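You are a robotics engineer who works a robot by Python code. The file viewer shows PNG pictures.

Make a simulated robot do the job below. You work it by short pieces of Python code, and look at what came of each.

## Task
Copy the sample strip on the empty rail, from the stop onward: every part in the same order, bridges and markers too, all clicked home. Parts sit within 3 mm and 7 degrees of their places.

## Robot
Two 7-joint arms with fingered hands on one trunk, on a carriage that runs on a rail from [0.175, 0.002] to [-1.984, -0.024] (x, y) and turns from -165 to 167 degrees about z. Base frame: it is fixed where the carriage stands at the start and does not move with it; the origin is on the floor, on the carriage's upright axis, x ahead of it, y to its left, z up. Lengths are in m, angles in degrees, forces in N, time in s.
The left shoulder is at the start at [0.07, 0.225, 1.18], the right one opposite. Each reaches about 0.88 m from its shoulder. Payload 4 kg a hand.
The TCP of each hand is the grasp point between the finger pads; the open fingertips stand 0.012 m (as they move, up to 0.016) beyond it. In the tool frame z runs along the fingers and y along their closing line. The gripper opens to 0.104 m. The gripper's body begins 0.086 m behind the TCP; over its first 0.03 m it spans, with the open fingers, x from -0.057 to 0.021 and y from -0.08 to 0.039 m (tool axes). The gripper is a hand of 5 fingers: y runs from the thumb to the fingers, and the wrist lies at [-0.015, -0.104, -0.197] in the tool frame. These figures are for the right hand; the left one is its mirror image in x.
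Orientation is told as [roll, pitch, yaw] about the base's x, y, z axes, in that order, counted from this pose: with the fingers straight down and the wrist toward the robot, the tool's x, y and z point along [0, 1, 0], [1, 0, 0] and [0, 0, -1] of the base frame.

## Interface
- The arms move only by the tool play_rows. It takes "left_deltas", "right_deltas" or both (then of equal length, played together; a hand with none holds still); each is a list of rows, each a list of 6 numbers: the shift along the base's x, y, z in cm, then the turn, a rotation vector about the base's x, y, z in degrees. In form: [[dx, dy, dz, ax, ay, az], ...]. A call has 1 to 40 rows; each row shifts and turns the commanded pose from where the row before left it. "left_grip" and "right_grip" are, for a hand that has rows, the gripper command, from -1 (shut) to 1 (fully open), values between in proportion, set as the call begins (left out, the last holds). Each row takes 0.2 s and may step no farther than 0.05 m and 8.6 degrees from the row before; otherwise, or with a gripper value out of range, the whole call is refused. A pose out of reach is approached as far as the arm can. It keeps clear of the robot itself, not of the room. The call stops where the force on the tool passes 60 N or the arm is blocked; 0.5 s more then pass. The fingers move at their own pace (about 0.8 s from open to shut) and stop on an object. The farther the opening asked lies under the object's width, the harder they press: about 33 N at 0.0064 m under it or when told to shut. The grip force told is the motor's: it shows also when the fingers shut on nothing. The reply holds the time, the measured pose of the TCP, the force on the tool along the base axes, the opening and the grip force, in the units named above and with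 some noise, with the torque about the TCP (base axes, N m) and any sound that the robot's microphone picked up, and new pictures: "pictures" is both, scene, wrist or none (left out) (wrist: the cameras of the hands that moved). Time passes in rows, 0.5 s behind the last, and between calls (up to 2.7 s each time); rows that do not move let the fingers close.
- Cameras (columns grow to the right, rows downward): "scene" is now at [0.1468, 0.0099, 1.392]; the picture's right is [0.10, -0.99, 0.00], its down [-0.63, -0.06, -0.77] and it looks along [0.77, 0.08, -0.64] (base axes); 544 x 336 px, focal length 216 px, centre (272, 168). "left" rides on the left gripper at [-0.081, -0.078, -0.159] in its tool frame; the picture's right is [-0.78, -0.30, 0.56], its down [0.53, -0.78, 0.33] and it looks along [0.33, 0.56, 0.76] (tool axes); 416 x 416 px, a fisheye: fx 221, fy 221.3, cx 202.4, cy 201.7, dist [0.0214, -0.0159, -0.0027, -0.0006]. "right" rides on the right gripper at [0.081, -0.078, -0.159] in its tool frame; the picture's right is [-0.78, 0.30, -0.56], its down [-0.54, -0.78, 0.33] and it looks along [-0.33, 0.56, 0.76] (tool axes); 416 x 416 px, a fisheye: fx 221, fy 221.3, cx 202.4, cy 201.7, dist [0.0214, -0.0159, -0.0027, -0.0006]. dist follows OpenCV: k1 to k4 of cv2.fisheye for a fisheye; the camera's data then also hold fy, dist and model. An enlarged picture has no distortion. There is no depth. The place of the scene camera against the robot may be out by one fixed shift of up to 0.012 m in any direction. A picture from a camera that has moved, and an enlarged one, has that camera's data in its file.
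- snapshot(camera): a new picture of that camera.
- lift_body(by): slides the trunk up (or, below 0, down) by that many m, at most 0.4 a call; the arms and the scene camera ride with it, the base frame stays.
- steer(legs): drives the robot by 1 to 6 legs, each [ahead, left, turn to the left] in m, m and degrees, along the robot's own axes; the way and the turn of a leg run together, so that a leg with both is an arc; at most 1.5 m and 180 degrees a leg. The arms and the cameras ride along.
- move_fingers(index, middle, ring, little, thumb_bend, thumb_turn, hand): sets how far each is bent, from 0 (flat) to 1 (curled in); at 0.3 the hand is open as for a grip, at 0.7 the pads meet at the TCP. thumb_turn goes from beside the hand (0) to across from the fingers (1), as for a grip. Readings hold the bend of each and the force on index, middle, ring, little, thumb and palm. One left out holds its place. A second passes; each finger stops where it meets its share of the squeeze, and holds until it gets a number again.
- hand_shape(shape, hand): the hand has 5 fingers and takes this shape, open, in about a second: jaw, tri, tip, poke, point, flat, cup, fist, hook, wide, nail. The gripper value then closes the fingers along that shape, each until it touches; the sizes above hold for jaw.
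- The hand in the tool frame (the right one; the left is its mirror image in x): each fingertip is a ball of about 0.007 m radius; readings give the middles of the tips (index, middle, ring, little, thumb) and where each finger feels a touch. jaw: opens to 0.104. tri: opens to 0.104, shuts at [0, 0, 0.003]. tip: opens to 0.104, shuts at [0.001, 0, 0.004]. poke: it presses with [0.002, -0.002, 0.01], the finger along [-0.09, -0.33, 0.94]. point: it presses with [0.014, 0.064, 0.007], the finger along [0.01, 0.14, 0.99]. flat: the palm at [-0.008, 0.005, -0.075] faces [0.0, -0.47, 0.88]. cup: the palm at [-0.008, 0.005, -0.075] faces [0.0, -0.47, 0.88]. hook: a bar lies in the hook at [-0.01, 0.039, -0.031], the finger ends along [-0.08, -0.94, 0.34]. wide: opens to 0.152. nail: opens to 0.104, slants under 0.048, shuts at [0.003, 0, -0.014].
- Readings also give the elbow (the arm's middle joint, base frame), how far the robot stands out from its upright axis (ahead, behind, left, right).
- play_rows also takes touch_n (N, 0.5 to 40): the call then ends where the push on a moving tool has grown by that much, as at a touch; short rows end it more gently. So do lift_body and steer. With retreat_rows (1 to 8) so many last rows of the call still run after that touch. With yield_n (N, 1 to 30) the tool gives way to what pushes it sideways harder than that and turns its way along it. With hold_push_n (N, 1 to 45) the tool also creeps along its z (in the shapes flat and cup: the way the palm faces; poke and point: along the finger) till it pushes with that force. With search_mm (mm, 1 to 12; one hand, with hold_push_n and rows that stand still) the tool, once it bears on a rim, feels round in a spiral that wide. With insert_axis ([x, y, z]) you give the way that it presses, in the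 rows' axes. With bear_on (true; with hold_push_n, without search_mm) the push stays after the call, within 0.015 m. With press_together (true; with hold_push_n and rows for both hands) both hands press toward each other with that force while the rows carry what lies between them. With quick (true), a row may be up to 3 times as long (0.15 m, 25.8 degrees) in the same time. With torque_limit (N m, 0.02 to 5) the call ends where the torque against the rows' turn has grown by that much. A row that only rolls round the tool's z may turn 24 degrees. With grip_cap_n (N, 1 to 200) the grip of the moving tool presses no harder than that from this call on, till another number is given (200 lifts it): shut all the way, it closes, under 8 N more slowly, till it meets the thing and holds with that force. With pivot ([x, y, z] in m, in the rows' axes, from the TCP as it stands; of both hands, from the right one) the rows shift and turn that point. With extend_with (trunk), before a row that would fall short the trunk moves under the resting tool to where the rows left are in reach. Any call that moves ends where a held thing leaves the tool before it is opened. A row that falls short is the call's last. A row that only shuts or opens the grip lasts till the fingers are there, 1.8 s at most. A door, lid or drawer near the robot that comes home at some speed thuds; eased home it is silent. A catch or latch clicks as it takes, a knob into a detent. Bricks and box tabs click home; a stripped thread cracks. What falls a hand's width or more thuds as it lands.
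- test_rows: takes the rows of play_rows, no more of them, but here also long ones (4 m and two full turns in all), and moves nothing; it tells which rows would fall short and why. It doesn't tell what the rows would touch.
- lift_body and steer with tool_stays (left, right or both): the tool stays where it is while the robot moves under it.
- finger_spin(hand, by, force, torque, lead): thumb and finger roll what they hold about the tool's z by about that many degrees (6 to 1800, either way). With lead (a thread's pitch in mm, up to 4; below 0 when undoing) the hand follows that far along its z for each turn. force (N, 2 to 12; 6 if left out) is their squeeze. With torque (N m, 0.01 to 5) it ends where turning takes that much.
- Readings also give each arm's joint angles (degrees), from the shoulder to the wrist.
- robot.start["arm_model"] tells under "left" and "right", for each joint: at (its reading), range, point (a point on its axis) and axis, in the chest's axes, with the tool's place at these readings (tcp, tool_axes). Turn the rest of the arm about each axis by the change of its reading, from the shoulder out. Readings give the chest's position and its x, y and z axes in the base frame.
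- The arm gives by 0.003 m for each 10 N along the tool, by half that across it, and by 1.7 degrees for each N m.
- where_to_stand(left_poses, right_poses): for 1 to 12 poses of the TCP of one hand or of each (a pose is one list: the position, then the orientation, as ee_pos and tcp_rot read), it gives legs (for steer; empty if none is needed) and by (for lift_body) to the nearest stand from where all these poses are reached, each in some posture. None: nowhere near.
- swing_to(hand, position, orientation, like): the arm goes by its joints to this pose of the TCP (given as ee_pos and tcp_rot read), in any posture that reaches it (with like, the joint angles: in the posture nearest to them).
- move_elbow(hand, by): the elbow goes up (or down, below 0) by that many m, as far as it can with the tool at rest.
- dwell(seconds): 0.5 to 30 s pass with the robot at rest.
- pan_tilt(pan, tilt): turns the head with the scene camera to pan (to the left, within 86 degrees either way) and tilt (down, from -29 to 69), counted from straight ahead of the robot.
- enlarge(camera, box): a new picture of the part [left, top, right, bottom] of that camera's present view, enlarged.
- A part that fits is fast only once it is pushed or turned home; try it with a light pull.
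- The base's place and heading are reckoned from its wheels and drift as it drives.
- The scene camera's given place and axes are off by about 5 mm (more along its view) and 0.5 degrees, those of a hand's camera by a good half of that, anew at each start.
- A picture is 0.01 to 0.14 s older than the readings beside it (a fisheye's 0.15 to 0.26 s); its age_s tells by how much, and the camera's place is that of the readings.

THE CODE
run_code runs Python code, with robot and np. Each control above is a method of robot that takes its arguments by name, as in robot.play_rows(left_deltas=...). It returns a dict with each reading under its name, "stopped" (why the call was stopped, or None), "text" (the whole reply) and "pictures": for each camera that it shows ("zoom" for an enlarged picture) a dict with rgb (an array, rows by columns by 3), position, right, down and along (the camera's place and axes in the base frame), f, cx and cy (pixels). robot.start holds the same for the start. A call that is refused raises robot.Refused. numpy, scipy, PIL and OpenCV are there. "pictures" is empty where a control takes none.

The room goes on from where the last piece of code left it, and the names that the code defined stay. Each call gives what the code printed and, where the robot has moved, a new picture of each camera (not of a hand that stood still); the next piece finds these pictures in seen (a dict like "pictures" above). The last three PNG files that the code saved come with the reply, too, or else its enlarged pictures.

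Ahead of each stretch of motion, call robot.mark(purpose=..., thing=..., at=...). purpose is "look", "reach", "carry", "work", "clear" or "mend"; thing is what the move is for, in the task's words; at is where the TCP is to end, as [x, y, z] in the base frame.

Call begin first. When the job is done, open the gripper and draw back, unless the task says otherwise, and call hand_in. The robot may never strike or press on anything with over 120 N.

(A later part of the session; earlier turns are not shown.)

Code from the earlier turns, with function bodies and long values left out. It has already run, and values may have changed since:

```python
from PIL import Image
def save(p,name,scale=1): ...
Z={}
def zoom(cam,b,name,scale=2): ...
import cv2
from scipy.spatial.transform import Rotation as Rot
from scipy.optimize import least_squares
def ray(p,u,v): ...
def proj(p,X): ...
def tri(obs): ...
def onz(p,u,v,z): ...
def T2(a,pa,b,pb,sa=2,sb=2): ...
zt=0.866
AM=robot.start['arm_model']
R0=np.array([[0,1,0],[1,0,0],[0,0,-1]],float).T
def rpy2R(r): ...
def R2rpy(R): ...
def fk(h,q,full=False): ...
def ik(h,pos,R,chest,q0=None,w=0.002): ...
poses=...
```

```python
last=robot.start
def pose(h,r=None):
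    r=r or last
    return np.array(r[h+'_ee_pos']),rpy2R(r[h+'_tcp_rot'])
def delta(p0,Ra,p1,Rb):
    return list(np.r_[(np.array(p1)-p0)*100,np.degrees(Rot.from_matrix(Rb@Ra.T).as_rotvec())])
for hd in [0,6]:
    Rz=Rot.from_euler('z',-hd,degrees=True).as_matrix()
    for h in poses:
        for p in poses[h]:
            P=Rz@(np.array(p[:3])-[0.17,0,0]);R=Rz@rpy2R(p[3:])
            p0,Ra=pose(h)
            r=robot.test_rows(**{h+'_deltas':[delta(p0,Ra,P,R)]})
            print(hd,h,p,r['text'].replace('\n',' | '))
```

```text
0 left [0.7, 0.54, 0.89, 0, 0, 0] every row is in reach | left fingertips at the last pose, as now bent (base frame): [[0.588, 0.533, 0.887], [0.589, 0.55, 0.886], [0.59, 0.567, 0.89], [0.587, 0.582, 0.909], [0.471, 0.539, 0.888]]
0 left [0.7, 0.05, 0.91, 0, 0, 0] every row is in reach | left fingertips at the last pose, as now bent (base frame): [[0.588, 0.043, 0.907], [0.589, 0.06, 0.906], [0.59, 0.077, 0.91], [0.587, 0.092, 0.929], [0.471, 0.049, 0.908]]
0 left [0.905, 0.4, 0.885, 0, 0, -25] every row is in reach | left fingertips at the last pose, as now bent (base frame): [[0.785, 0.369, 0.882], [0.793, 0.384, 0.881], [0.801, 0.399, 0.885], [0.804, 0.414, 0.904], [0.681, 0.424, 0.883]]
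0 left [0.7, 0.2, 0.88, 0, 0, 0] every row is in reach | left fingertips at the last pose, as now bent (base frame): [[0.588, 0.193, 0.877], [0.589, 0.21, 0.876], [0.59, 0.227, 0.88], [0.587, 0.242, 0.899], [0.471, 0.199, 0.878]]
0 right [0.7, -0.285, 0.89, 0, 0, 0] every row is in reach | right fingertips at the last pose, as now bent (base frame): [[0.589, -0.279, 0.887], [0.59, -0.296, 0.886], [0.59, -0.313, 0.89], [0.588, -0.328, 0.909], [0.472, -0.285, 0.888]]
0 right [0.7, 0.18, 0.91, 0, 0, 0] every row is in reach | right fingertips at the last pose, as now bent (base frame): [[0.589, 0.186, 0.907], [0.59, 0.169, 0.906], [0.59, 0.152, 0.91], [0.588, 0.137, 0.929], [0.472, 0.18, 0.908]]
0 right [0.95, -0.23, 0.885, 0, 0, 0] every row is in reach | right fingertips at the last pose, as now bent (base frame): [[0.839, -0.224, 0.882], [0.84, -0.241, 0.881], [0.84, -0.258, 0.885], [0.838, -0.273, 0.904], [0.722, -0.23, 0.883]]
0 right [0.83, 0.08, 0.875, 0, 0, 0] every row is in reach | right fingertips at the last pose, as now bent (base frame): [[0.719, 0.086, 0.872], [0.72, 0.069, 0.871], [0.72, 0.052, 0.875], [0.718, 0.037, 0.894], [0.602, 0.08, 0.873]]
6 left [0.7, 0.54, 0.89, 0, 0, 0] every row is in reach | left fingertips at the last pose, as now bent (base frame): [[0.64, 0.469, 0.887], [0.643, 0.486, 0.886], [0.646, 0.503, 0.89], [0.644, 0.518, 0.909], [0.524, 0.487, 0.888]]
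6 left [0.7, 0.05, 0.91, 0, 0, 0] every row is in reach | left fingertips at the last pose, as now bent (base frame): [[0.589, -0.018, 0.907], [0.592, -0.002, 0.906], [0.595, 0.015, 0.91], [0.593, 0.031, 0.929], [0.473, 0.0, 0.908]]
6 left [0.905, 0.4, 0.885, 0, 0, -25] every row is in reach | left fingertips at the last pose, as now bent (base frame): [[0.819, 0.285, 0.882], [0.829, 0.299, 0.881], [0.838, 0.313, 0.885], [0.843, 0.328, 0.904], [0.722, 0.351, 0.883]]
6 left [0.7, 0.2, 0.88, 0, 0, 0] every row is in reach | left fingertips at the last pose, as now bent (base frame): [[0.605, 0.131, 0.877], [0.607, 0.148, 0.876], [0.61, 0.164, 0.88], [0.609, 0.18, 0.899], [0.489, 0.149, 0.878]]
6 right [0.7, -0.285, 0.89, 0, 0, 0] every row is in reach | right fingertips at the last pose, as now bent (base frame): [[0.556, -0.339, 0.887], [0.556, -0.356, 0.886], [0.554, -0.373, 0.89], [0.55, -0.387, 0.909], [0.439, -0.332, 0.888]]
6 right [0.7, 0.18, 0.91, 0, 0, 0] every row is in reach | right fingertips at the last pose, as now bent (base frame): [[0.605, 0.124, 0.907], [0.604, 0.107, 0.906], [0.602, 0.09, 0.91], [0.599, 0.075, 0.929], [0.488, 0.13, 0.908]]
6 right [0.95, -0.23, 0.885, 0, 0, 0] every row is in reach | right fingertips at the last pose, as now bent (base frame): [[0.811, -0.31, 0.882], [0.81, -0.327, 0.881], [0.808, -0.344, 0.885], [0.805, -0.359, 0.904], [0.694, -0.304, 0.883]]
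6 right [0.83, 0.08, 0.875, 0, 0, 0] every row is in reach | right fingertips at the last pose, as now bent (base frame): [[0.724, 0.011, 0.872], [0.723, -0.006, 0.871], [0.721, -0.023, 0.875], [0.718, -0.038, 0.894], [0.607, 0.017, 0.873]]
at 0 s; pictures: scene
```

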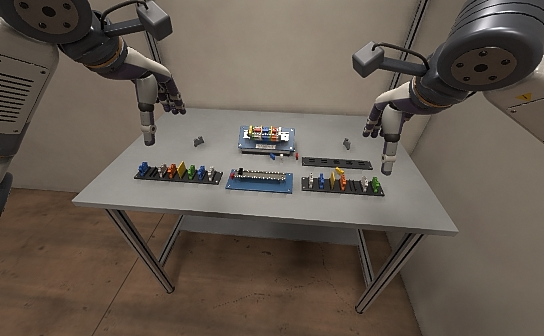

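```python
RAW={}
def snap(cam):
    r=robot.snapshot(camera=cam); RAW[cam]=r['pictures'][cam]; return r
def look(cam,X,half=None,rad=0.03):
    p=RAW[cam]; X=np.asarray(X,float); u,v=proj(p,X)
    H,W=p['rgb'].shape[:2]
    if half is None: half=max(W/12,rad/np.linalg.norm(X-p['position'])*p['f'])
    hw=half; hh=half*H/W
    if not(0<u<W and 0<v<H): return None
    u=np.clip(u,hw,W-hw);v=np.clip(v,hh,H-hh)
    b=[int(round(u-hw)),int(round(v-hh)),int(round(u+hw)),int(round(v+hh))]
    return robot.enlarge(camera=cam,box=b)['pictures']['zoom']
def virt(p,X,span=0.06,n=400,up=(0,0,1),m=None):
    # re-render picture p as an upright pinhole view aimed at X
    X=np.asarray(X,float);o=np.array(p['position']);a=X-o;D=np.linalg.norm(a);a/=D
    r=np.cross(a,up);r/=np.linalg.norm(r);d=np.cross(a,r)
    m=m or n
    q=dict(position=o,right=r,down=d,along=a,f=n*D/span,cx=n/2,cy=m/2)
    uu,vv=np.meshgrid(np.arange(n)+0.5,np.arange(m)+0.5)
    P=o+a+((uu-q['cx'])/q['f'])[...,None]*r+((vv-q['cy'])/q['f'])[...,None]*d
    uv=proj(p,P).astype(np.float32)-0.5
    q['rgb']=cv2.remap(p['rgb'],uv[...,0],uv[...,1],cv2.INTER_CUBIC)
    return q
def ortho(p,X,half=0.012,res=0.0001):
    n=int(round(2*half/res));g=(np.arange(n)+0.5)*res-half
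    P=np.stack([X[0]-g[:,None]+0*g[None,:],X[1]-g[None,:]+0*g[:,None],np.full((n,n),X[2])],-1)
    uv=proj(p,P).astype(np.float32)-0.5
    return cv2.remap(p['rgb'],uv[...,0],uv[...,1],cv2.INTER_CUBIC),P
def sheet(ims,name,cols=6,labels=None):
    h=max(i.shape[0] for i in ims);w=max(i.shape[1] for i in ims);rows=(len(ims)+cols-1)//cols
    A=np.zeros((rows*h,cols*w,3),np.uint8)
    for k,i in enumerate(ims):
        i=np.ascontiguousarray(i).copy()
        if labels: cv2.putText(i,str(labels[k]),(3,14),cv2.FONT_HERSHEY_SIMPLEX,0.45,(255,255,0),1)
        A[k//cols*h:k//cols*h+i.shape[0],k%cols*w:k%cols*w+i.shape[1]]=i
    Image.fromarray(A).save(name)
zs=0.868
LM={'FL':[0.661,0.212,zs],'FR':[0.663,0.005,zs],'BL':[0.740,0.212,zs],'BR':[0.742,0.006,zs],'RS':[0.703,0.031,0.888]}
for n,(k,u,v) in dict(LRn=('lrack',1018,400),LRf=('lrack',1064,293),LLn=('lrack',55,333),RLn=('rrack',78,449),RLf=('rrack',74,336),RRn=('rrack',1013,514),BLn=('rrack',78,152),BLf=('rrack',76,90),BRn=('rrack',876,202),BRf=('rrack',850,137)).items():
    LM[n]=onz(Z[k],u/2,v/2,0.874)-[0,0,0.006]
LM={k:np.array(v) for k,v in LM.items()}
V0={}
for cam in ['scene','left','right']:
    r=snap(cam);ims=[];lab=[]
    for n,X in LM.items():
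        p=look(cam,X)
        if p is None: continue
        V0[cam,n]=p;ims.append(ortho(p,X,0.018,0.0002)[0]);lab.append(n)
    sheet(ims,'lm_'+cam+'.png',5,lab)
print(r['text'])
```

```text
taken
at 0 s; pictures: lm_scene.png, lm_left.png, lm_right.png
```

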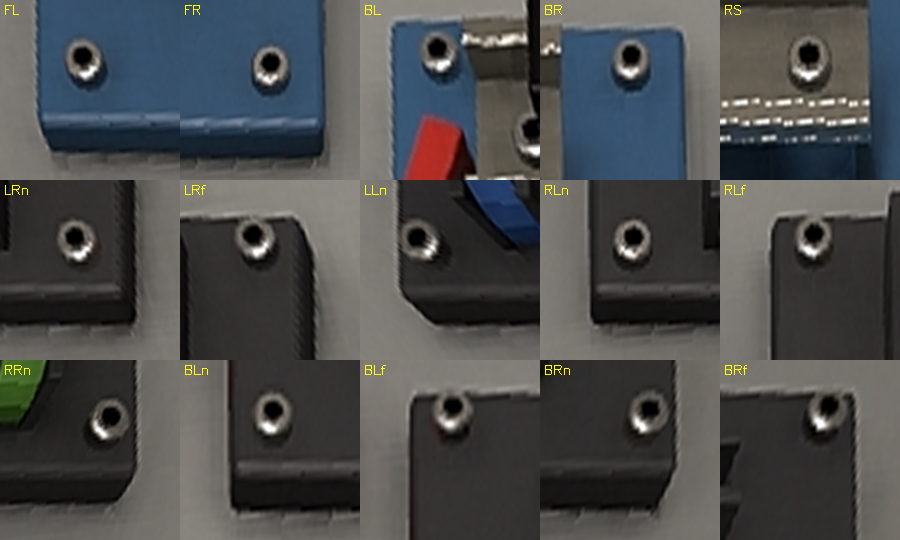

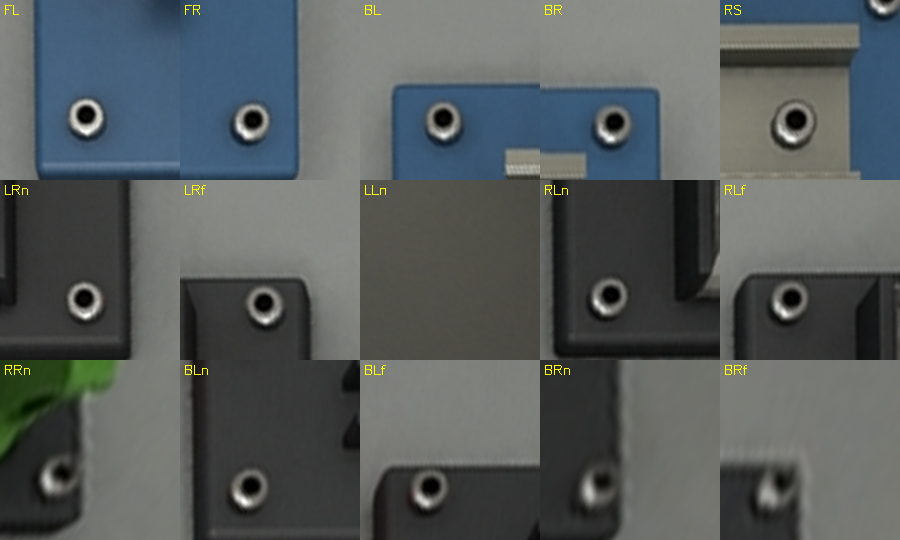

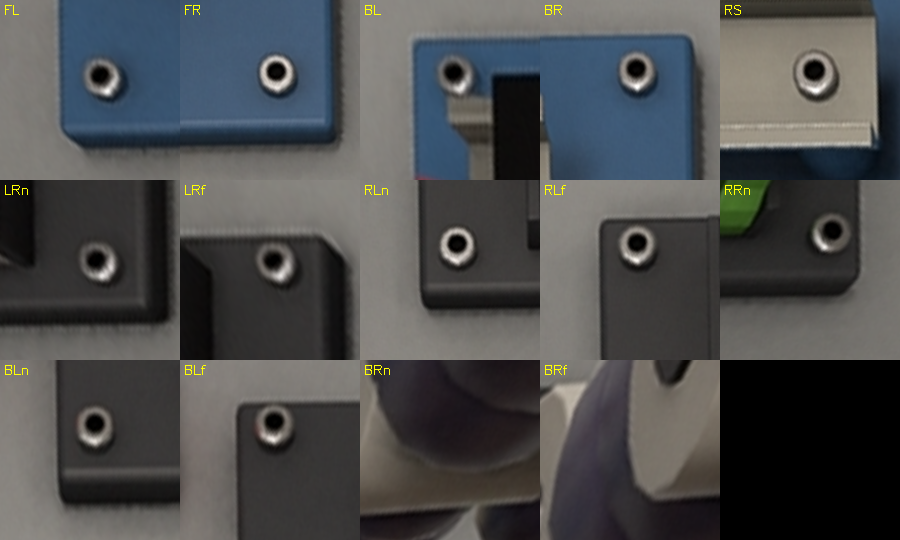

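```python
def detect_screw(p,X,half=0.012):
    res=0.0001
    im,P=ortho(p,X,half+0.004,res);g=im.astype(np.float32).max(2)
    yy,xx=np.mgrid[-36:37,-36:37];rr=np.hypot(xx,yy)*res
    T=np.where(rr<0.0017,-1.0,0)/np.sum(rr<0.0017)+np.where((rr>0.0022)&(rr<0.0034),1.0,0)/np.sum((rr>0.0022)&(rr<0.0034))
    gl=np.log(g+25)
    s=cv2.filter2D(gl,-1,T.astype(np.float32));s[:40]=0;s[-40:]=0;s[:,:40]=0;s[:,-40:]=0
    i,j=np.unravel_index(np.argmax(s),s.shape);sc=s[i,j]
    # edge points of the dark socket along rays, circle fit
    c=np.array([j,i],float)
    for it in range(2):
        ang=np.linspace(0,2*np.pi,48,endpoint=False);t=np.arange(0,32,0.5)
        mx=(c[0]+np.cos(ang)[:,None]*t).astype(np.float32);my=(c[1]+np.sin(ang)[:,None]*t).astype(np.float32)
        pr=cv2.remap(g,mx,my,cv2.INTER_LINEAR);lo=np.median(pr[:,:16]);pts=[]
        for a,q in zip(ang,pr):
            hi=q[30:].max();th=(lo+hi)/2
            k=np.argmax(q>th)
            if k>10 and hi-lo>15:
                tt=t[k-1]+0.5*(th-q[k-1])/(q[k]-q[k-1]);pts.append([c[0]+np.cos(a)*tt,c[1]+np.sin(a)*tt])
        pts=np.array(pts)
        if len(pts)<24: return None,0,im
        s_=least_squares(lambda x:np.hypot(*(pts-x[:2]).T)-x[2],[*c,19],loss='soft_l1');c=s_.x[:2]
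    Xp=np.array([P[0,0,0]-c[1]*res,P[0,0,1]-c[0]*res,X[2]])
    im=im.copy();cv2.circle(im,(int(round(c[0])),int(round(c[1]))),2,(255,0,0),-1)
    ok=sc>0.55 and 15<s_.x[2]<25 and np.std(s_.fun)<2.5
    return (proj(p,Xp) if ok else None),sc,im
OBS=[]  # (station,cam,epoch,landmark,picture-without-rgb,uv)
def meta(p): return {k:v for k,v in p.items() if k!='rgb'}
for (cam,n),p in V0.items():
    uv,sc,im=detect_screw(p,LM[n])
    print(cam,n,round(float(sc),2),uv is not None,end='; ')
    if uv is not None: OBS.append((cam+'0',cam,0,n,meta(p),uv))
print()
for i in range(4):
    r=snap('left');print(RAW['left']['position'],RAW['left']['along'],r.get('left_ee_pos'),r.get('left_tcp_rot'))
print(r.keys(), repr(RAW['left']['position'][0]))
```

```text
scene FL 1.64 True; scene FR 1.71 True; scene BL 1.6 True; scene BR 1.65 True; scene RS 1.61 True; scene LRn 1.56 False; scene LRf 1.64 True; scene LLn 1.49 True; scene RLn 1.67 True; scene RLf 1.59 True; scene RRn 1.49 False; scene BLn 1.58 True; scene BLf 1.5 True; scene BRn 1.38 True; scene BRf 1.4 True; left FL 1.73 True; left FR 1.63 True; left BL 1.58 True; left BR 1.55 True; left RS 1.67 True; left LRn 1.64 True; left LRf 1.55 True; left LLn 0.0 False; left RLn 1.49 True; left RLf 1.49 True; left RRn 0.9 True; left BLn 1.45 True; left BLf 1.41 True; left BRn 0.74 True; left BRf 0.71 True; right FL 1.46 True; right FR 1.74 True; right BL 1.42 True; right BR 1.61 True; right RS 1.75 True; right LRn 1.39 True; right LRf 1.34 True; right RLn 1.73 True; right RLf 1.64 True; right RRn 1.43 True; right BLn 1.55 True; right BLf 1.51 True; right BRn 0.0 False; right BRf 0.0 False; 
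[0.4147 0.1668 1.347 ] [ 0.5559  0.3333 -0.7615] None None
[0.4147 0.1668 1.347 ] [ 0.5559  0.3333 -0.7615] None None
[0.4147 0.1668 1.347 ] [ 0.5559  0.3333 -0.7615] None None
[0.4147 0.1668 1.347 ] [ 0.5559  0.3333 -0.7615] None None
dict_keys(['stopped', 'text', 'taken', 'pictures']) np.float64(0.4147)
at 0 s; pictures: none, as the robot has not moved
```

```python
robot.mark(purpose='reach',thing='the first end bracket and the rail',at=[0.663,0.249,1.187])
last=robot.steer(legs=[[0.17,0,0]])
print(last['text'])
```

```text
time: 2.1
left_ee_pos: [0.6598, 0.2485, 1.1883]
left_tcp_rot: [-0.1, 0.0, -0.2]
left_ft_force: [-0.7, -0.2, 0.5]
left_torque: [-0.01, -0.01, 0.03]
left_opening: 0.1039
left_gripper_force: 0.2
left_shape: jaw
left_bend: [0.3, 0.3, 0.3, 0.3, 0.3, 0.97]
left_finger forces: [0.1, 0.0, 0.0, 0.0, 0.1, 0.0]
left_fingertips: [[-0.0052, 0.0577, 0.0032], [0.0112, 0.0596, 0.0041], [0.0278, 0.06, 0.0001], [0.043, 0.0566, -0.0186], [-0.0005, -0.0591, 0.0023]]
left_joint angles: [80.5, 48.7, -36.1, 116.7, 69.2, -115.2, 49.2]
left_elbow: [0.4742, 0.4713, 1.1571]
right_ee_pos: [0.6655, -0.1499, 1.156]
right_tcp_rot: [0.0, 0.0, -0.2]
right_ft_force: [0.3, 0.6, 0.5]
right_torque: [0.0, -0.02, -0.06]
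right_opening: 0.1038
right_gripper_force: 0.1
right_shape: jaw
right_bend: [0.3, 0.3, 0.3, 0.3, 0.3, 0.97]
right_finger forces: [0.1, 0.1, 0.0, 0.0, 0.1, 0.0]
right_fingertips: [[0.0054, 0.0574, 0.0026], [-0.011, 0.059, 0.0043], [-0.0276, 0.0588, 0.0004], [-0.0432, 0.0565, -0.0192], [0.0001, -0.0592, 0.0022]]
right_joint angles: [90.8, 41.6, -57.2, 118.5, -110.6, 107.8, -114.1]
right_elbow: [0.5018, -0.4336, 1.195]
trunk travel left (down, up): [-0.675, 0.265]
robot x, y, heading: [0.1662, 0.0024, -0.0]
stands out: [0.573, 2.374, 0.553, 0.514]
chest position: [0.1665, 0.002, 1.181]
chest axes: [[1.0, -0.0039, 0.0011], [0.0039, 1.0, -0.0001], [-0.0011, 0.0001, 1.0]]
head pan, tilt: [5.8, 39.6]
at 2 s; pictures: scene, right, left
```

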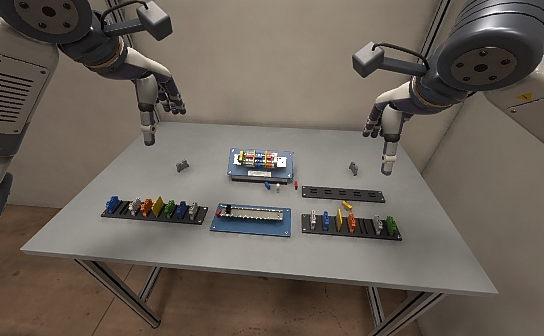

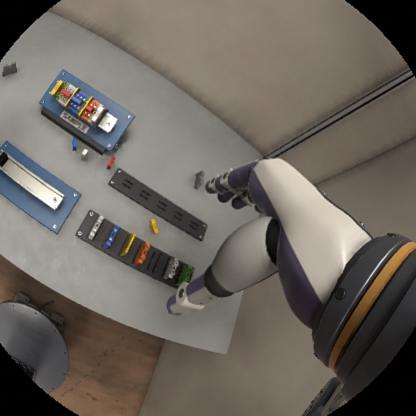

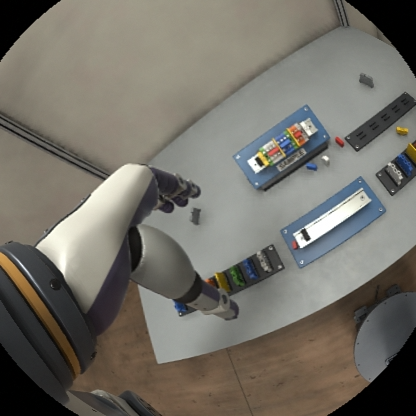

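```python
NST=[1]
CAL={c:np.zeros(6) for c in ['scene','left','right']}
def corr(p,cam,c=None,e=None):
    # correct a picture's camera data by the mount error c (camera axes) and a station error e (base axes)
    c=CAL[cam] if c is None else c
    M=np.array([p['right'],p['down'],p['along']]).T
    U,_,Vt=np.linalg.svd(M);M=U@Vt
    pos=np.array(p['position'])+M@c[:3];M=M@Rot.from_rotvec(c[3:]).as_matrix()
    if e is not None:
        pos=pos+e[:3];M=Rot.from_rotvec(e[3:]).as_matrix()@M
    q=dict(p);q.update(position=pos,right=M[:,0],down=M[:,1],along=M[:,2]);return q
def station(cam,half=0.012,show=False,maxd=1.0,minang=25):
    snap(cam);st=cam+str(NST[0]);NST[0]+=1;ims=[];lab=[];n_=0
    for n,X in LM.items():
        if np.linalg.norm(X-RAW[cam]['position'])>maxd: continue
        dd=RAW[cam]['position']-X
        if np.degrees(np.arcsin(dd[2]/np.linalg.norm(dd)))<minang: continue
        u,v=proj(RAW[cam],X)
        if cam!='scene' and np.hypot(u-202,v-202)>225: continue
        p=look(cam,X)
        if p is None: continue
        uv,sc,im=detect_screw(corr(p,cam),X,half)
        ok=uv is not None and sc>1.0
        if ok: OBS.append((st,cam,1,n,meta(p),uv));n_+=1
        ims.append(cv2.resize(im,(160,160)));lab.append(n+(' ok' if ok else ' --'))
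    if show and ims: sheet(ims,'lm_'+cam+'.png',6,lab)
    return st,n_
for cam in ['scene','left','right']: print(station(cam,show=True),RAW[cam]['position'],RAW[cam]['along'])
STE={}
def bundle(verbose=True,sp=0.0004,sr=0.0012):
    global LM
    names=sorted({o[3] for o in OBS});sts=sorted({o[0] for o in OBS});cams=['scene','left','right']
    x0=np.r_[np.concatenate([CAL[c] for c in cams]),np.zeros(3),np.concatenate([LM[n] for n in names]),np.zeros(6*len(sts))]
    iL={n:21+3*i for i,n in enumerate(names)};iS={s:21+3*len(names)+6*i for i,s in enumerate(sts)}
    Ms=[];
    for o in OBS:
        p=o[4];M=np.array([p['right'],p['down'],p['along']]).T;U,_,Vt=np.linalg.svd(M);Ms.append(U@Vt)
    Ms=np.array(Ms);Ps=np.array([o[4]['position'] for o in OBS])
    nd=np.array([[(o[5][0]-o[4]['cx'])/o[4]['f'],(o[5][1]-o[4]['cy'])/o[4].get('fy',o[4]['f']),1] for o in OBS]);nd/=np.linalg.norm(nd,axis=1)[:,None]
    ci=np.array([cams.index(o[1]) for o in OBS]);li=np.array([iL[o[3]] for o in OBS]);si=np.array([iS[o[0]] for o in OBS]);ep=np.array([o[2] for o in OBS])
    def res(x,mm=False):
        C=x[:18].reshape(3,6)[ci];E=x[si[:,None]+np.arange(6)];X=x[li[:,None]+np.arange(3)]
        pos=Ps+np.einsum('nij,nj->ni',Ms,C[:,:3])+E[:,:3]
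        d=Rot.from_rotvec(E[:,3:]).apply(np.einsum('nij,nj->ni',Ms,Rot.from_rotvec(C[:,3:]).apply(nd)))
        Rb=Rot.from_rotvec([0,0,x[20]]);o0=ep==0
        pos[o0]=Rb.apply(pos[o0])+[x[18],x[19],0];d[o0]=Rb.apply(d[o0])
        v=X-pos;D=np.linalg.norm(v,axis=1)[:,None];r=np.cross(v/D,d)
        if mm: return np.linalg.norm(r*D,axis=1)*1000
        pri=[x[0:3]/0.01,x[3:6]/0.009,x[6:9]/0.003,x[9:12]/0.005,x[12:15]/0.003,x[15:18]/0.005,x[18:20]/0.004,x[20:21]/0.005]
        Es=x[21+3*len(names):].reshape(-1,6)
        return np.r_[(r/0.0005).ravel(),np.concatenate(pri),(Es[:,:3]/sp).ravel(),(Es[:,3:]/sr).ravel()]
    s=least_squares(res,x0,loss='soft_l1',f_scale=2.0,x_scale=0.001,max_nfev=40)
    x=s.x
    for i,c in enumerate(cams): CAL[c]=x[6*i:6*i+6].copy()
    for n in names: LM[n]=x[iL[n]:iL[n]+3].copy()
    for st in sts: STE[st]=x[iS[st]:iS[st]+6].copy()
    e=res(x,True)
    if verbose:
        cov=np.linalg.inv(s.jac.T@s.jac);sd=np.sqrt(np.diag(cov))
        for i,c in enumerate(cams): print(c,np.round(CAL[c][:3]*1000,2),np.round(np.degrees(CAL[c][3:]),2),'+-',np.round(sd[6*i:6*i+3]*1000,1))
        print('base',x[18:21]);print('res mm: median %.2f max %.2f'%(np.median(e),e.max()),[(o[0],o[3],round(k,1)) for o,k in zip(OBS,e) if k>0.8])
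        if verbose>1:
            for n in names: print(n,LM[n],np.round(sd[iL[n]:iL[n]+3]*1000,1))
            for st in sts: print(st,np.round(STE[st][:3]*1000,2),np.round(np.degrees(STE[st][3:]),2))
    return e
e=bundle(2)
```

```text
('scene1', 12) [0.3132 0.0114 1.3921] [ 0.7674  0.0754 -0.6367]
('left2', 12) [0.5821 0.1669 1.3466] [ 0.5573  0.3323 -0.761 ]
('right3', 10) [ 0.5874 -0.0696  1.3152] [ 0.5552 -0.3345 -0.7614]
scene [-2.24  3.32  1.92] [-0.18  0.11 -0.21] +- [2.6 3.3 4. ]
left [-0.86 -2.56 -0.37] [ 0.14 -0.15 -0.33] +- [2.6 2.5 2.2]
right [-1.66  1.57 -0.26] [-0.13 -0.11  0.12] +- [2.6 2.4 2.3]
base [-0.0009  0.0004 -0.0001]
res mm: median 0.06 max 0.21 []
BL [0.7421 0.2139 0.8644] [3.5 3.6 6.9]
BLf [ 0.8521 -0.0463  0.8637] [4.7 3.2 7. ]
BLn [ 0.8183 -0.0467  0.8635] [4.3 3.1 7. ]
BR [0.7447 0.0063 0.8636] [3.5 2.8 6.9]
BRf [ 0.8548 -0.2996  0.8631] [5.1 5.8 7.3]
BRn [ 0.821  -0.3001  0.8627] [4.6 5.8 7.3]
FL [0.6624 0.213  0.8642] [2.9 3.6 6.9]
FR [0.6648 0.0054 0.8636] [2.9 2.8 6.9]
LLn [0.6737 0.5559 0.866 ] [3.5 7.7 7.2]
LRf [0.7256 0.2616 0.8644] [3.4 4.1 7. ]
LRn [0.6777 0.261  0.8644] [3.  4.1 7. ]
RLf [ 0.7293 -0.0447  0.8634] [3.4 3.1 7. ]
RLn [ 0.6814 -0.0452  0.8634] [3.  3.  6.9]
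RRn [ 0.6852 -0.306   0.8607] [3.5 5.9 7.5]
RS [0.7043 0.0317 0.8853] [3.1 2.7 6.6]
left0 [-0.18  0.03  0.13] [ 0.01  0.02 -0.01]
left2 [ 0.22 -0.04 -0.1 ] [-0.01 -0.04  0.02]
right0 [-0.04  0.    0.06] [ 0.02 -0.01 -0.  ]
right3 [ 0.01  0.01 -0.08] [-0.02  0.01 -0.01]
scene0 [ 0.21 -0.03 -0.11] [-0.01 -0.01 -0.01]
scene1 [-0.21  0.03  0.1 ] [0.   0.02 0.01]
at 2 s; pictures: lm_scene.png, lm_left.png, lm_right.png
```

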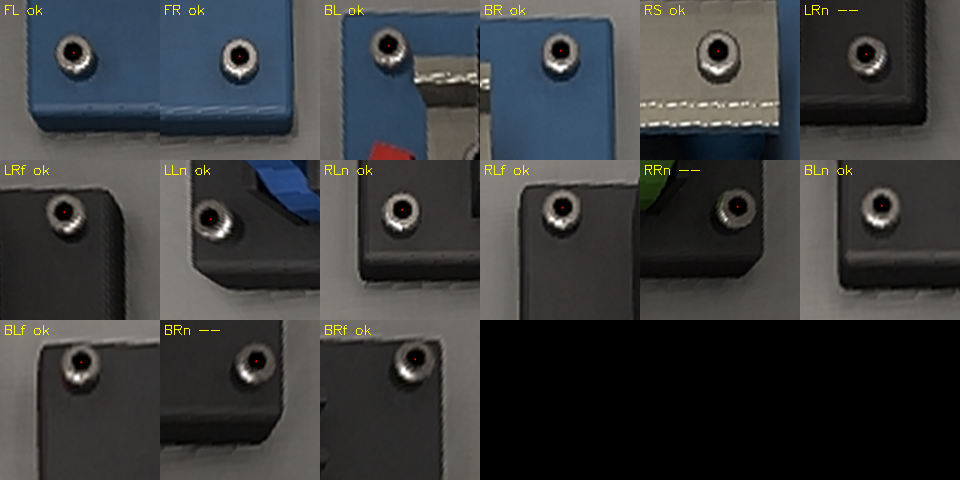

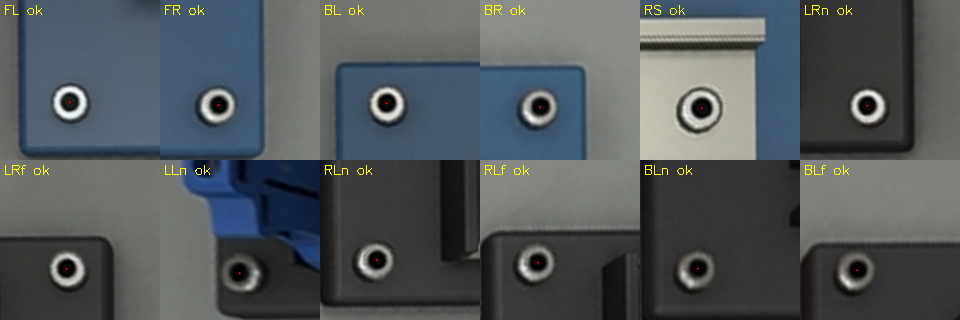

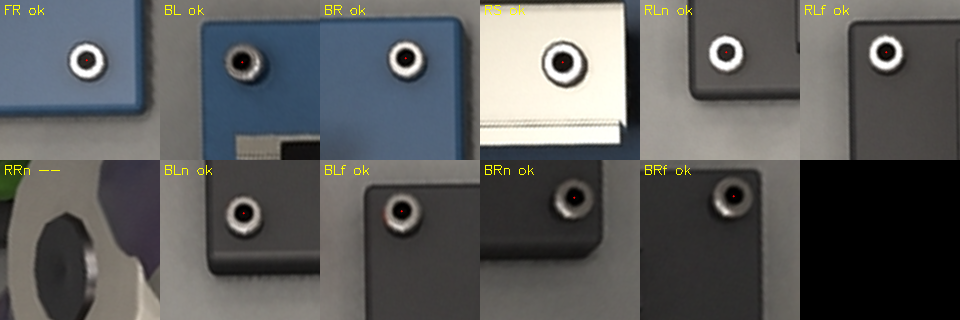

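```python
def view(cam,X,rad=0.03,half=None):
    snap(cam);p=look(cam,X,half=half,rad=rad)
    return corr(p,cam)
def plane(p,O,ex,ey,w,h,res=0.0001,grid=0.005,gain=1.0,lab=True):
    # picture of the plane through O; ex to the right, ey up; grid in mm from O
    O=np.array(O,float);ex=np.array(ex,float);ey=np.array(ey,float)
    nx=int(round(w/res));ny=int(round(h/res))
    gx=(np.arange(nx)+0.5-nx/2)*res;gy=-(np.arange(ny)+0.5-ny/2)*res
    P=O+gx[None,:,None]*ex+gy[:,None,None]*ey
    uv=proj(p,P).astype(np.float32)-0.5
    im=cv2.remap(p['rgb'],uv[...,0],uv[...,1],cv2.INTER_CUBIC)
    if gain!=1: im=(255*(im/255.)**(1/gain)).astype(np.uint8)
    if grid:
        for a in np.arange(-int(w/2/grid),int(w/2/grid)+1):
            for b in np.arange(-int(h/2/grid),int(h/2/grid)+1):
                u=int(round(nx/2+a*grid/res));v=int(round(ny/2-b*grid/res))
                cv2.circle(im,(u,v),2 if (a or b) else 4,(0,255,255) if (a and b) else (255,0,255),-1 if (a or b) else 1)
            if lab: cv2.putText(im,'%d'%round(a*grid*1000),(u-8,ny-4),cv2.FONT_HERSHEY_SIMPLEX,0.4,(0,255,255),1)
        if lab:
            for b in np.arange(-int(h/2/grid),int(h/2/grid)+1):
                cv2.putText(im,'%d'%round(b*grid*1000),(2,int(round(ny/2-b*grid/res))+4),cv2.FONT_HERSHEY_SIMPLEX,0.4,(0,255,255),1)
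    return im
VV={}
def upv(cam,X,span,name,n=1000,m=None,gain=1.0):
    p=view(cam,X,rad=span*0.6);q=virt(p,X,span,n,m=m)
    if gain!=1: q['rgb']=(255*(q['rgb']/255.)**(1/gain)).astype(np.uint8)
    VV[name]=q;VV[name+'_raw']=p;save(q,name+'.png');return q
Xs=[0.93,0.112,0.93]
for cam in ['scene','left','right']: upv(cam,Xs,0.16,'s_'+cam,1200,800)
```

```text
at 2 s; pictures: s_scene.png, s_left.png, s_right.png
```

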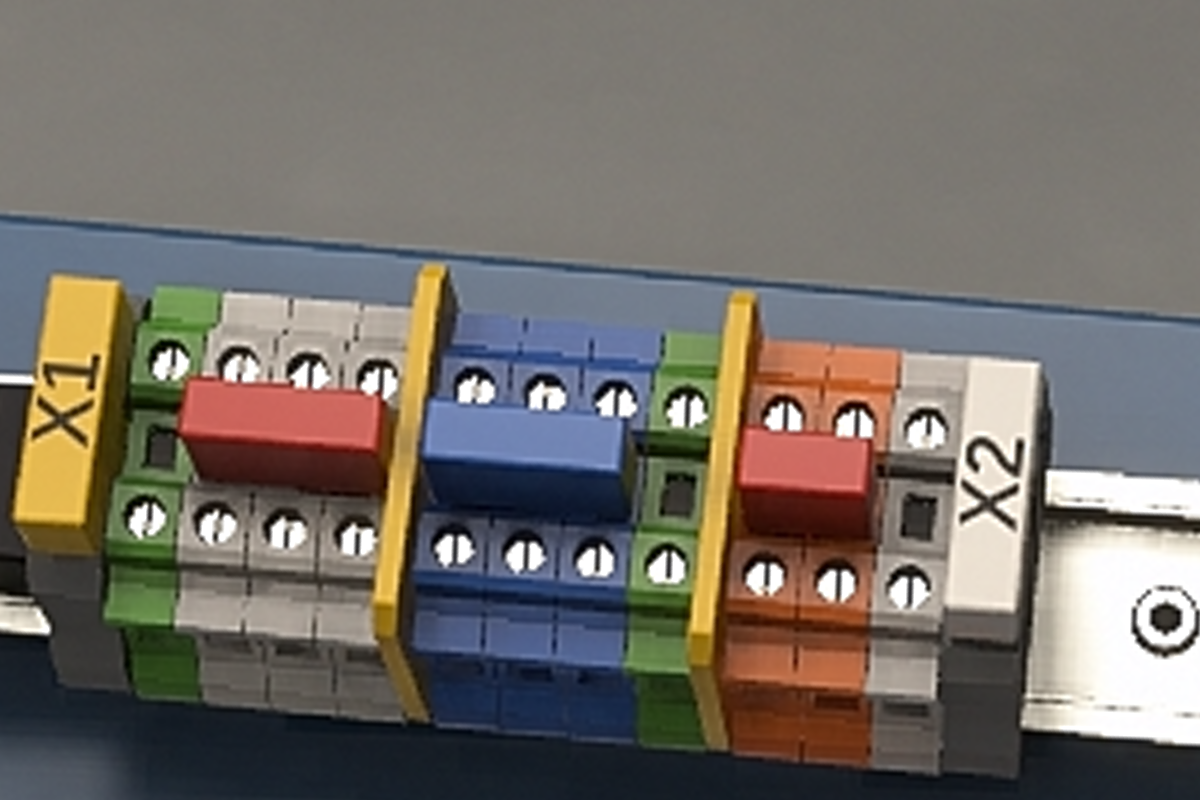

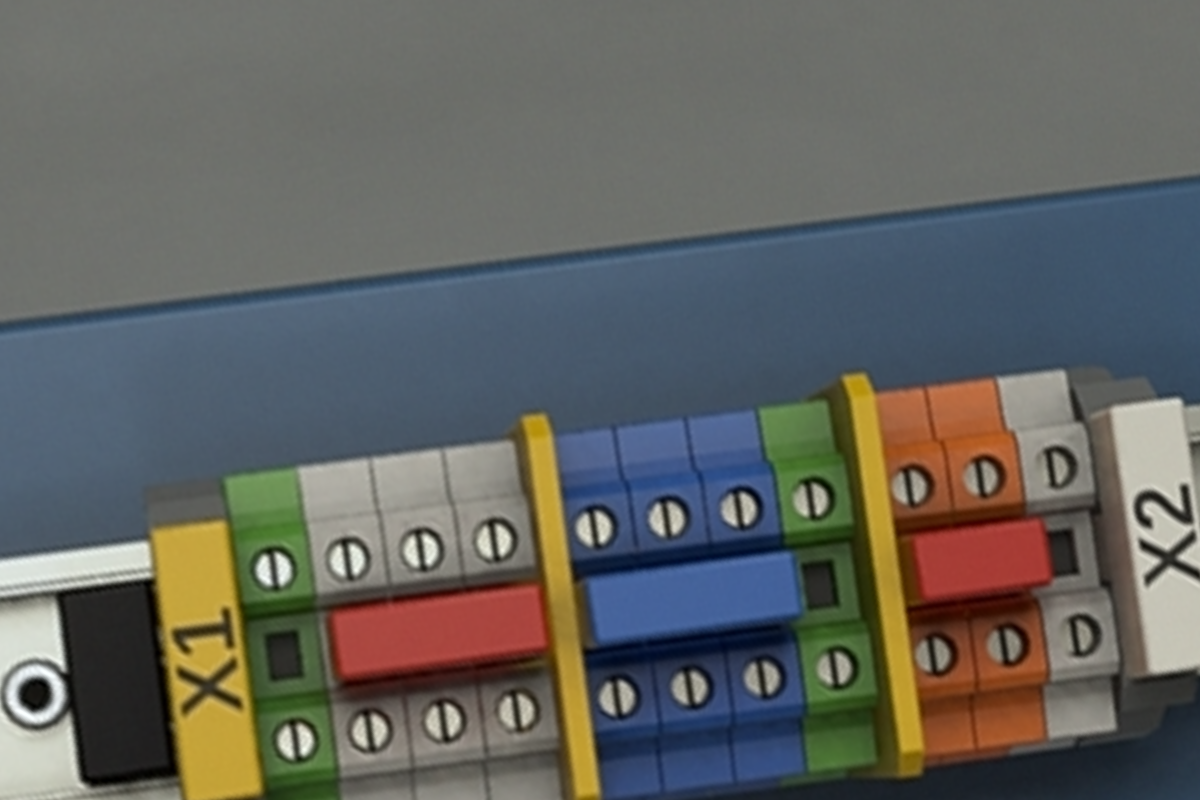

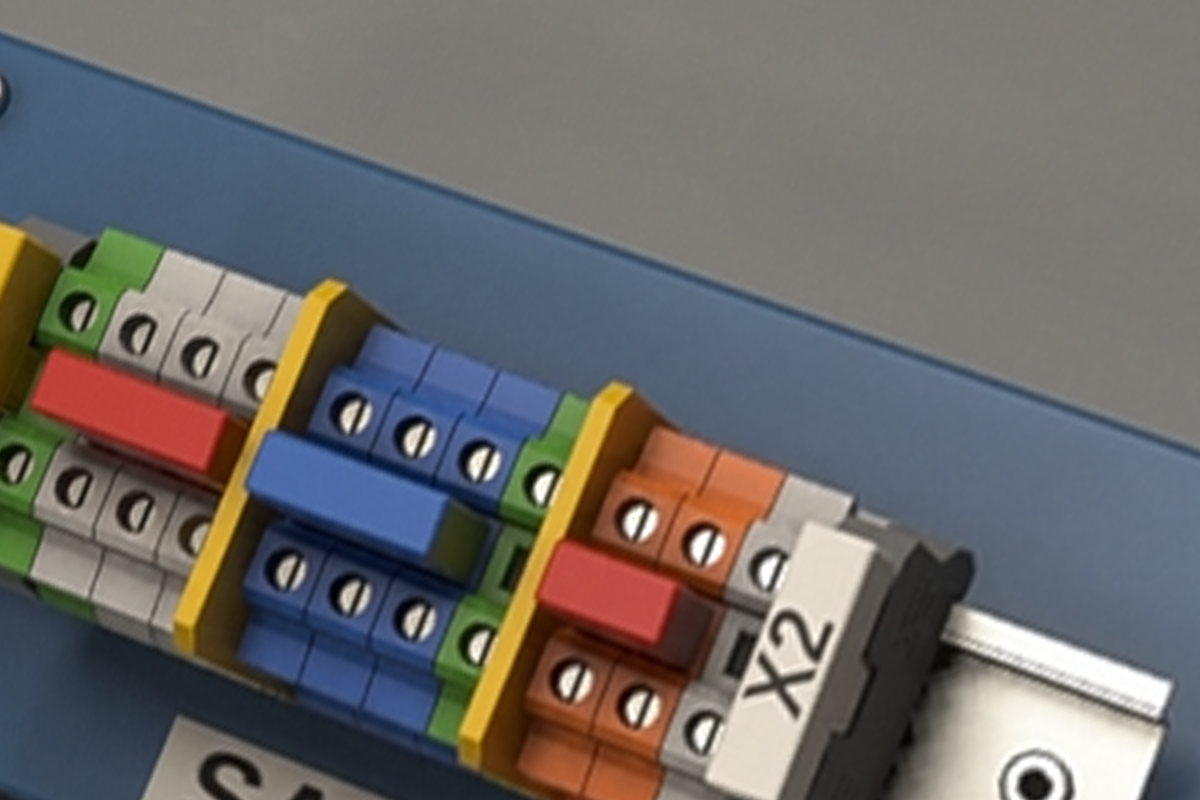

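```python
def TV(*a):
    return tri([(VV[a[i]],*a[i+1]) for i in range(0,len(a),2)])
sc_=[(145,518),(215,524),(285,530),(356,539),(454,547),(524,553),(594,559),(666,565),(765,574),(835,581),(908,589)]
lf_=[(296,740),(370,731),(444,721),(517,712),(618,697),(690,688),(763,678),(836,668),(935,654),(1008,645),(1080,635)]
P=[TV('s_scene',a,'s_left',b) for a,b in zip(sc_,lf_)]
for p in P: print(p)
P=np.array([p[0] for p in P]);print(np.diff(P[:,1])*1000)
for n,a,b,c in [('X2 far left',(968,360),(1110,408),(803,523)),('X2 far right',(1038,364),(1180,398),(858,540)),('X2 near left',(945,607),(1145,675),(706,783)),('blue far left',(431,398),(585,580),(268,432)),('blue far right',(623,416),(792,551),(448,497)),('blue near left',(423,447),(595,647),(246,484)),('blue near right',(617,469),(802,616),(428,553)),('red2 far left',(745,429),(913,535),(560,540)),('red2 near right',(867,495),(1053,583),(660,644)),('plate2 far top',(744,296),(856,375),(620,385)),('plate2 near top',(704,634),(911,752),(470,742))]:
    print(n,TV('s_scene',a,'s_left',b,'s_right',c))
Xr=[0.703,0.18,0.895]
for cam in ['scene','left']: upv(cam,Xr,0.10,'r_'+cam,1000,800)
q=upv('right',Xr,0.10,'r_right',1000,800)
```

```text
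(array([0.8642, 0.1583, 0.9542]), [0.2, 0.2])
(array([0.8641, 0.1495, 0.9544]), [0.2, 0.2])
(array([0.864 , 0.1407, 0.9545]), [0.2, 0.2])
(array([0.8645, 0.132 , 0.9539]), [0.2, 0.2])
(array([0.8648, 0.1199, 0.9539]), [0.2, 0.2])
(array([0.8647, 0.1112, 0.954 ]), [0.3, 0.3])
(array([0.8645, 0.1025, 0.9544]), [0.2, 0.2])
(array([0.8645, 0.0936, 0.9545]), [0.2, 0.2])
(array([0.8648, 0.0815, 0.9543]), [0.2, 0.2])
(array([0.8644, 0.0728, 0.9548]), [0.1, 0.1])
(array([0.8647, 0.064 , 0.9544]), [0.1, 0.1])
[ -8.779   -8.7715  -8.7424 -12.1337  -8.6618  -8.7233  -8.842  -12.0978  -8.6964  -8.8915]
X2 far left (array([0.8791, 0.0592, 0.979 ]), [0.2, 0.1, 0.2])
X2 far right (array([0.8775, 0.0513, 0.981 ]), [0.9, 0.2, 0.7])
X2 near left (array([0.8543, 0.0588, 0.96  ]), [0.5, 0.6, 0.1])
blue far left (array([0.8677, 0.1232, 0.9738]), [0.5, 0.5, 0.1])
blue far right (array([0.8679, 0.0993, 0.9741]), [0.1, 0.2, 0.3])
blue near left (array([0.8612, 0.1229, 0.9708]), [0.7, 1.2, 0.5])
blue near right (array([0.8619, 0.099 , 0.9702]), [0.3, 0.7, 0.5])
red2 far left (array([0.8684, 0.0847, 0.9735]), [0.2, 0.2, 0.2])
red2 near right (array([0.8624, 0.0691, 0.9697]), [0.2, 0.6, 0.4])
plate2 far top (array([0.8891, 0.0878, 0.9786]), [0.4, 0.1, 0.5])
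plate2 near top (array([0.8509, 0.0872, 0.9552]), [0.5, 0.5, 0.1])
at 2 s; pictures: r_scene.png, r_left.png, r_right.png
```

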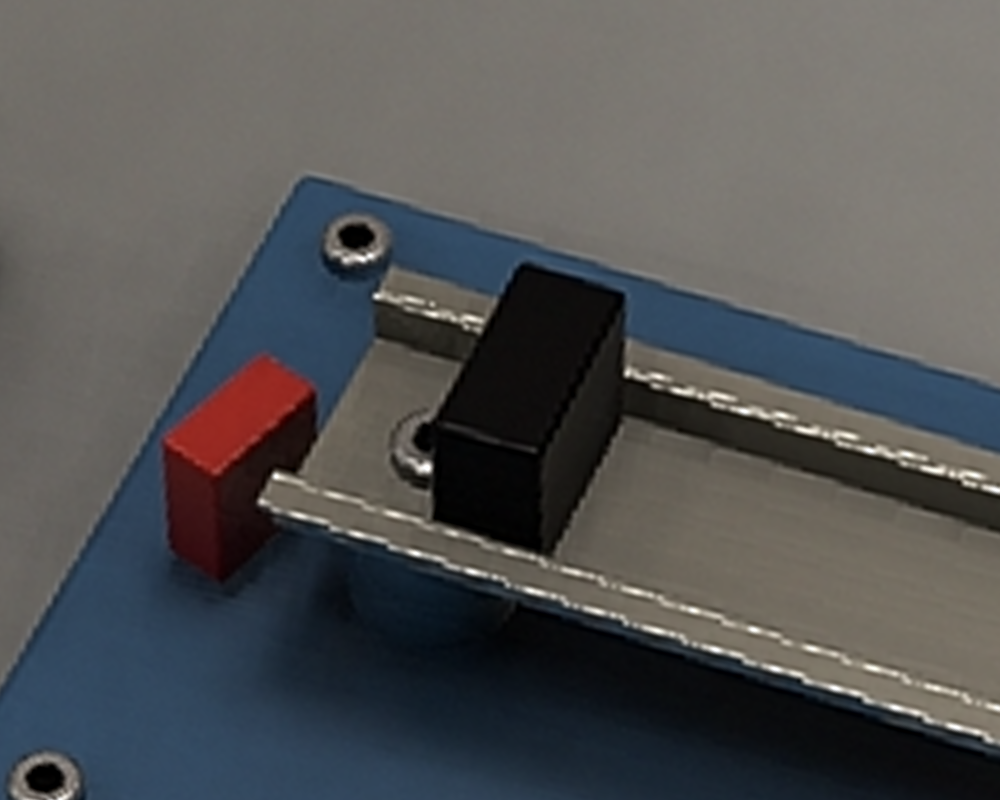

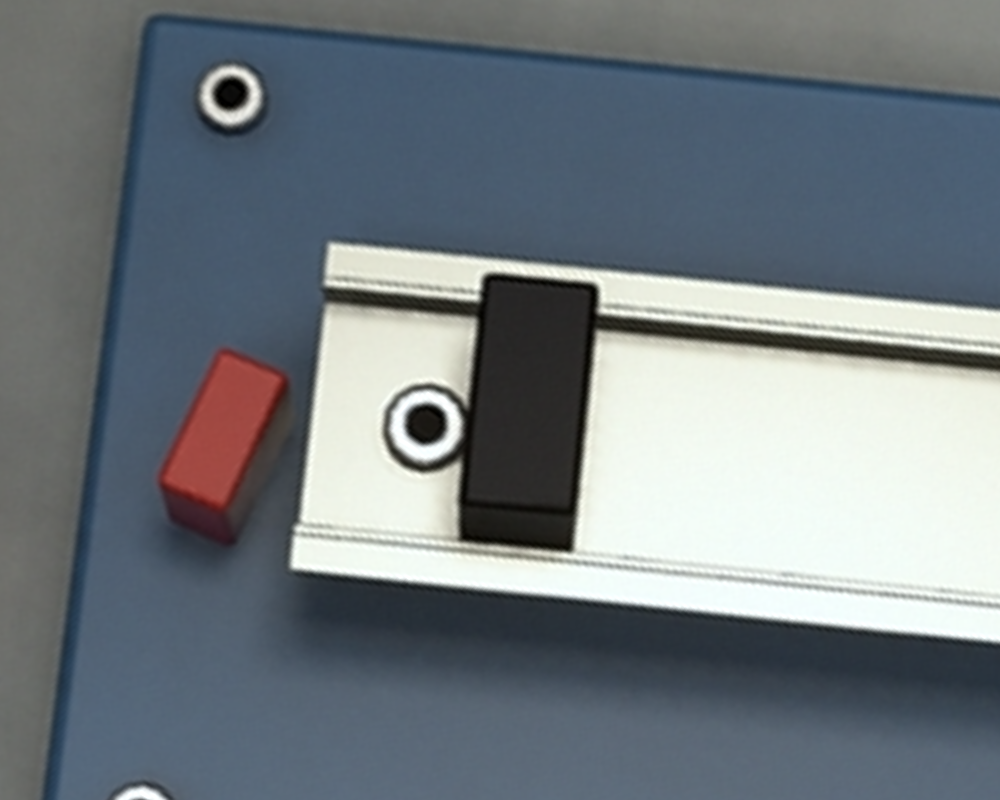

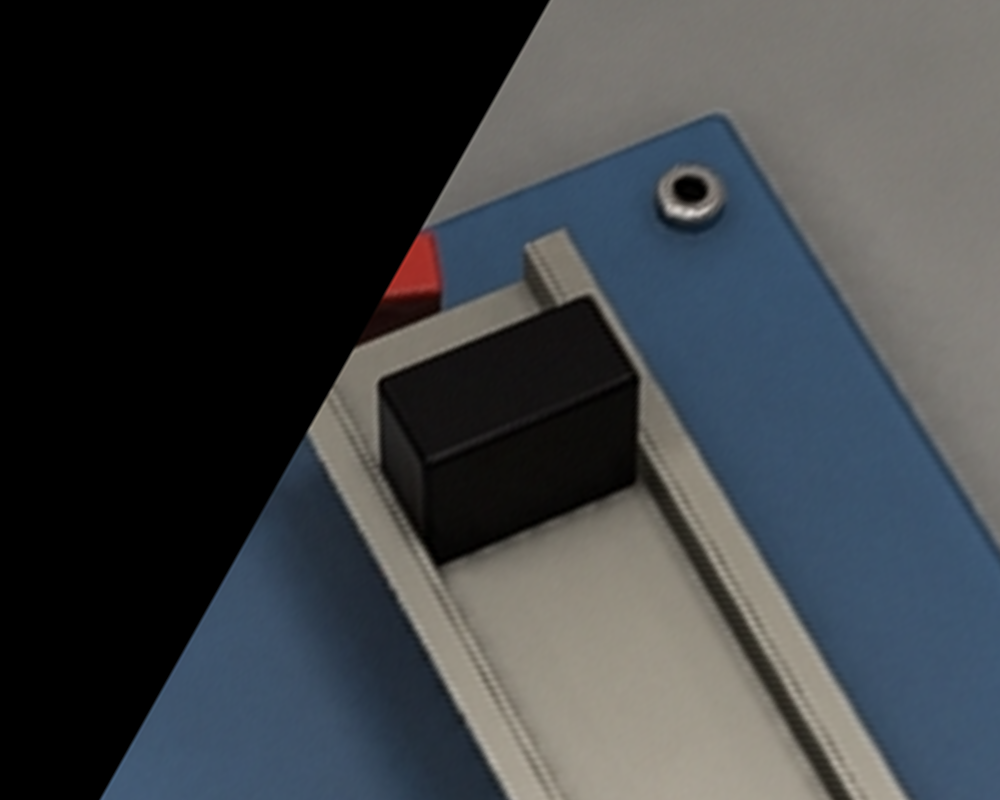

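```python
for n,a in dict(stop_top_fl=('r_scene',(522,264),'r_left',(485,275),'r_right',(588,295)),stop_top_fr=('r_scene',(626,290),'r_left',(598,285),'r_right',(639,376)),stop_top_nr=('r_scene',(543,449),'r_left',(578,512),'r_right',(430,463)),stop_top_nl=('r_scene',(435,423),'r_left',(462,501),'r_right',(379,381)),
  rail_far_l=('r_scene',(392,268),'r_left',(329,242),'r_right',(566,229)),rail_near_l=('r_scene',(257,503),'r_left',(290,567)),
  red_fl=('r_scene',(267,353),'r_left',(221,349)),red_fr=('r_scene',(317,390),'r_left',(290,375)),red_nr=('r_scene',(217,476),'r_left',(227,510)),red_nl=('r_scene',(163,439),'r_left',(159,484)),red_nr_bot=('r_scene',(220,583),'r_left',(233,546))).items():
    print(n,TV(*a))
Xb=[0.922,0.415,0.873]
for cam in ['scene','left']: upv(cam,Xb,0.08,'b_'+cam,900,800,gain=1.3)
```

```text
stop_top_fl (array([0.7136, 0.1825, 0.9034]), [0.3, 0.4, 0.2])
stop_top_fr (array([0.7137, 0.1712, 0.9042]), [0.3, 0.4, 0.2])
stop_top_nr (array([0.6907, 0.1705, 0.9049]), [0.3, 0.7, 0.3])
stop_top_nl (array([0.6906, 0.1819, 0.9038]), [0.3, 0.5, 0.2])
rail_far_l (array([0.7194, 0.1993, 0.8896]), [0.2, 0.4, 0.4])
rail_near_l (array([0.6848, 0.1988, 0.8901]), [0.2, 0.2])
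red_fl (array([0.7084, 0.209 , 0.8834]), [0.6, 0.6])
red_fr (array([0.7064, 0.202 , 0.8829]), [0.1, 0.1])
red_nr (array([0.6914, 0.2064, 0.8836]), [0.2, 0.2])
red_nl (array([0.6932, 0.2135, 0.8841]), [0.4, 0.4])
red_nr_bot (array([0.6916, 0.2068, 0.8659]), [0.2, 0.2])
at 2 s; pictures: b_scene.png, b_left.png
```

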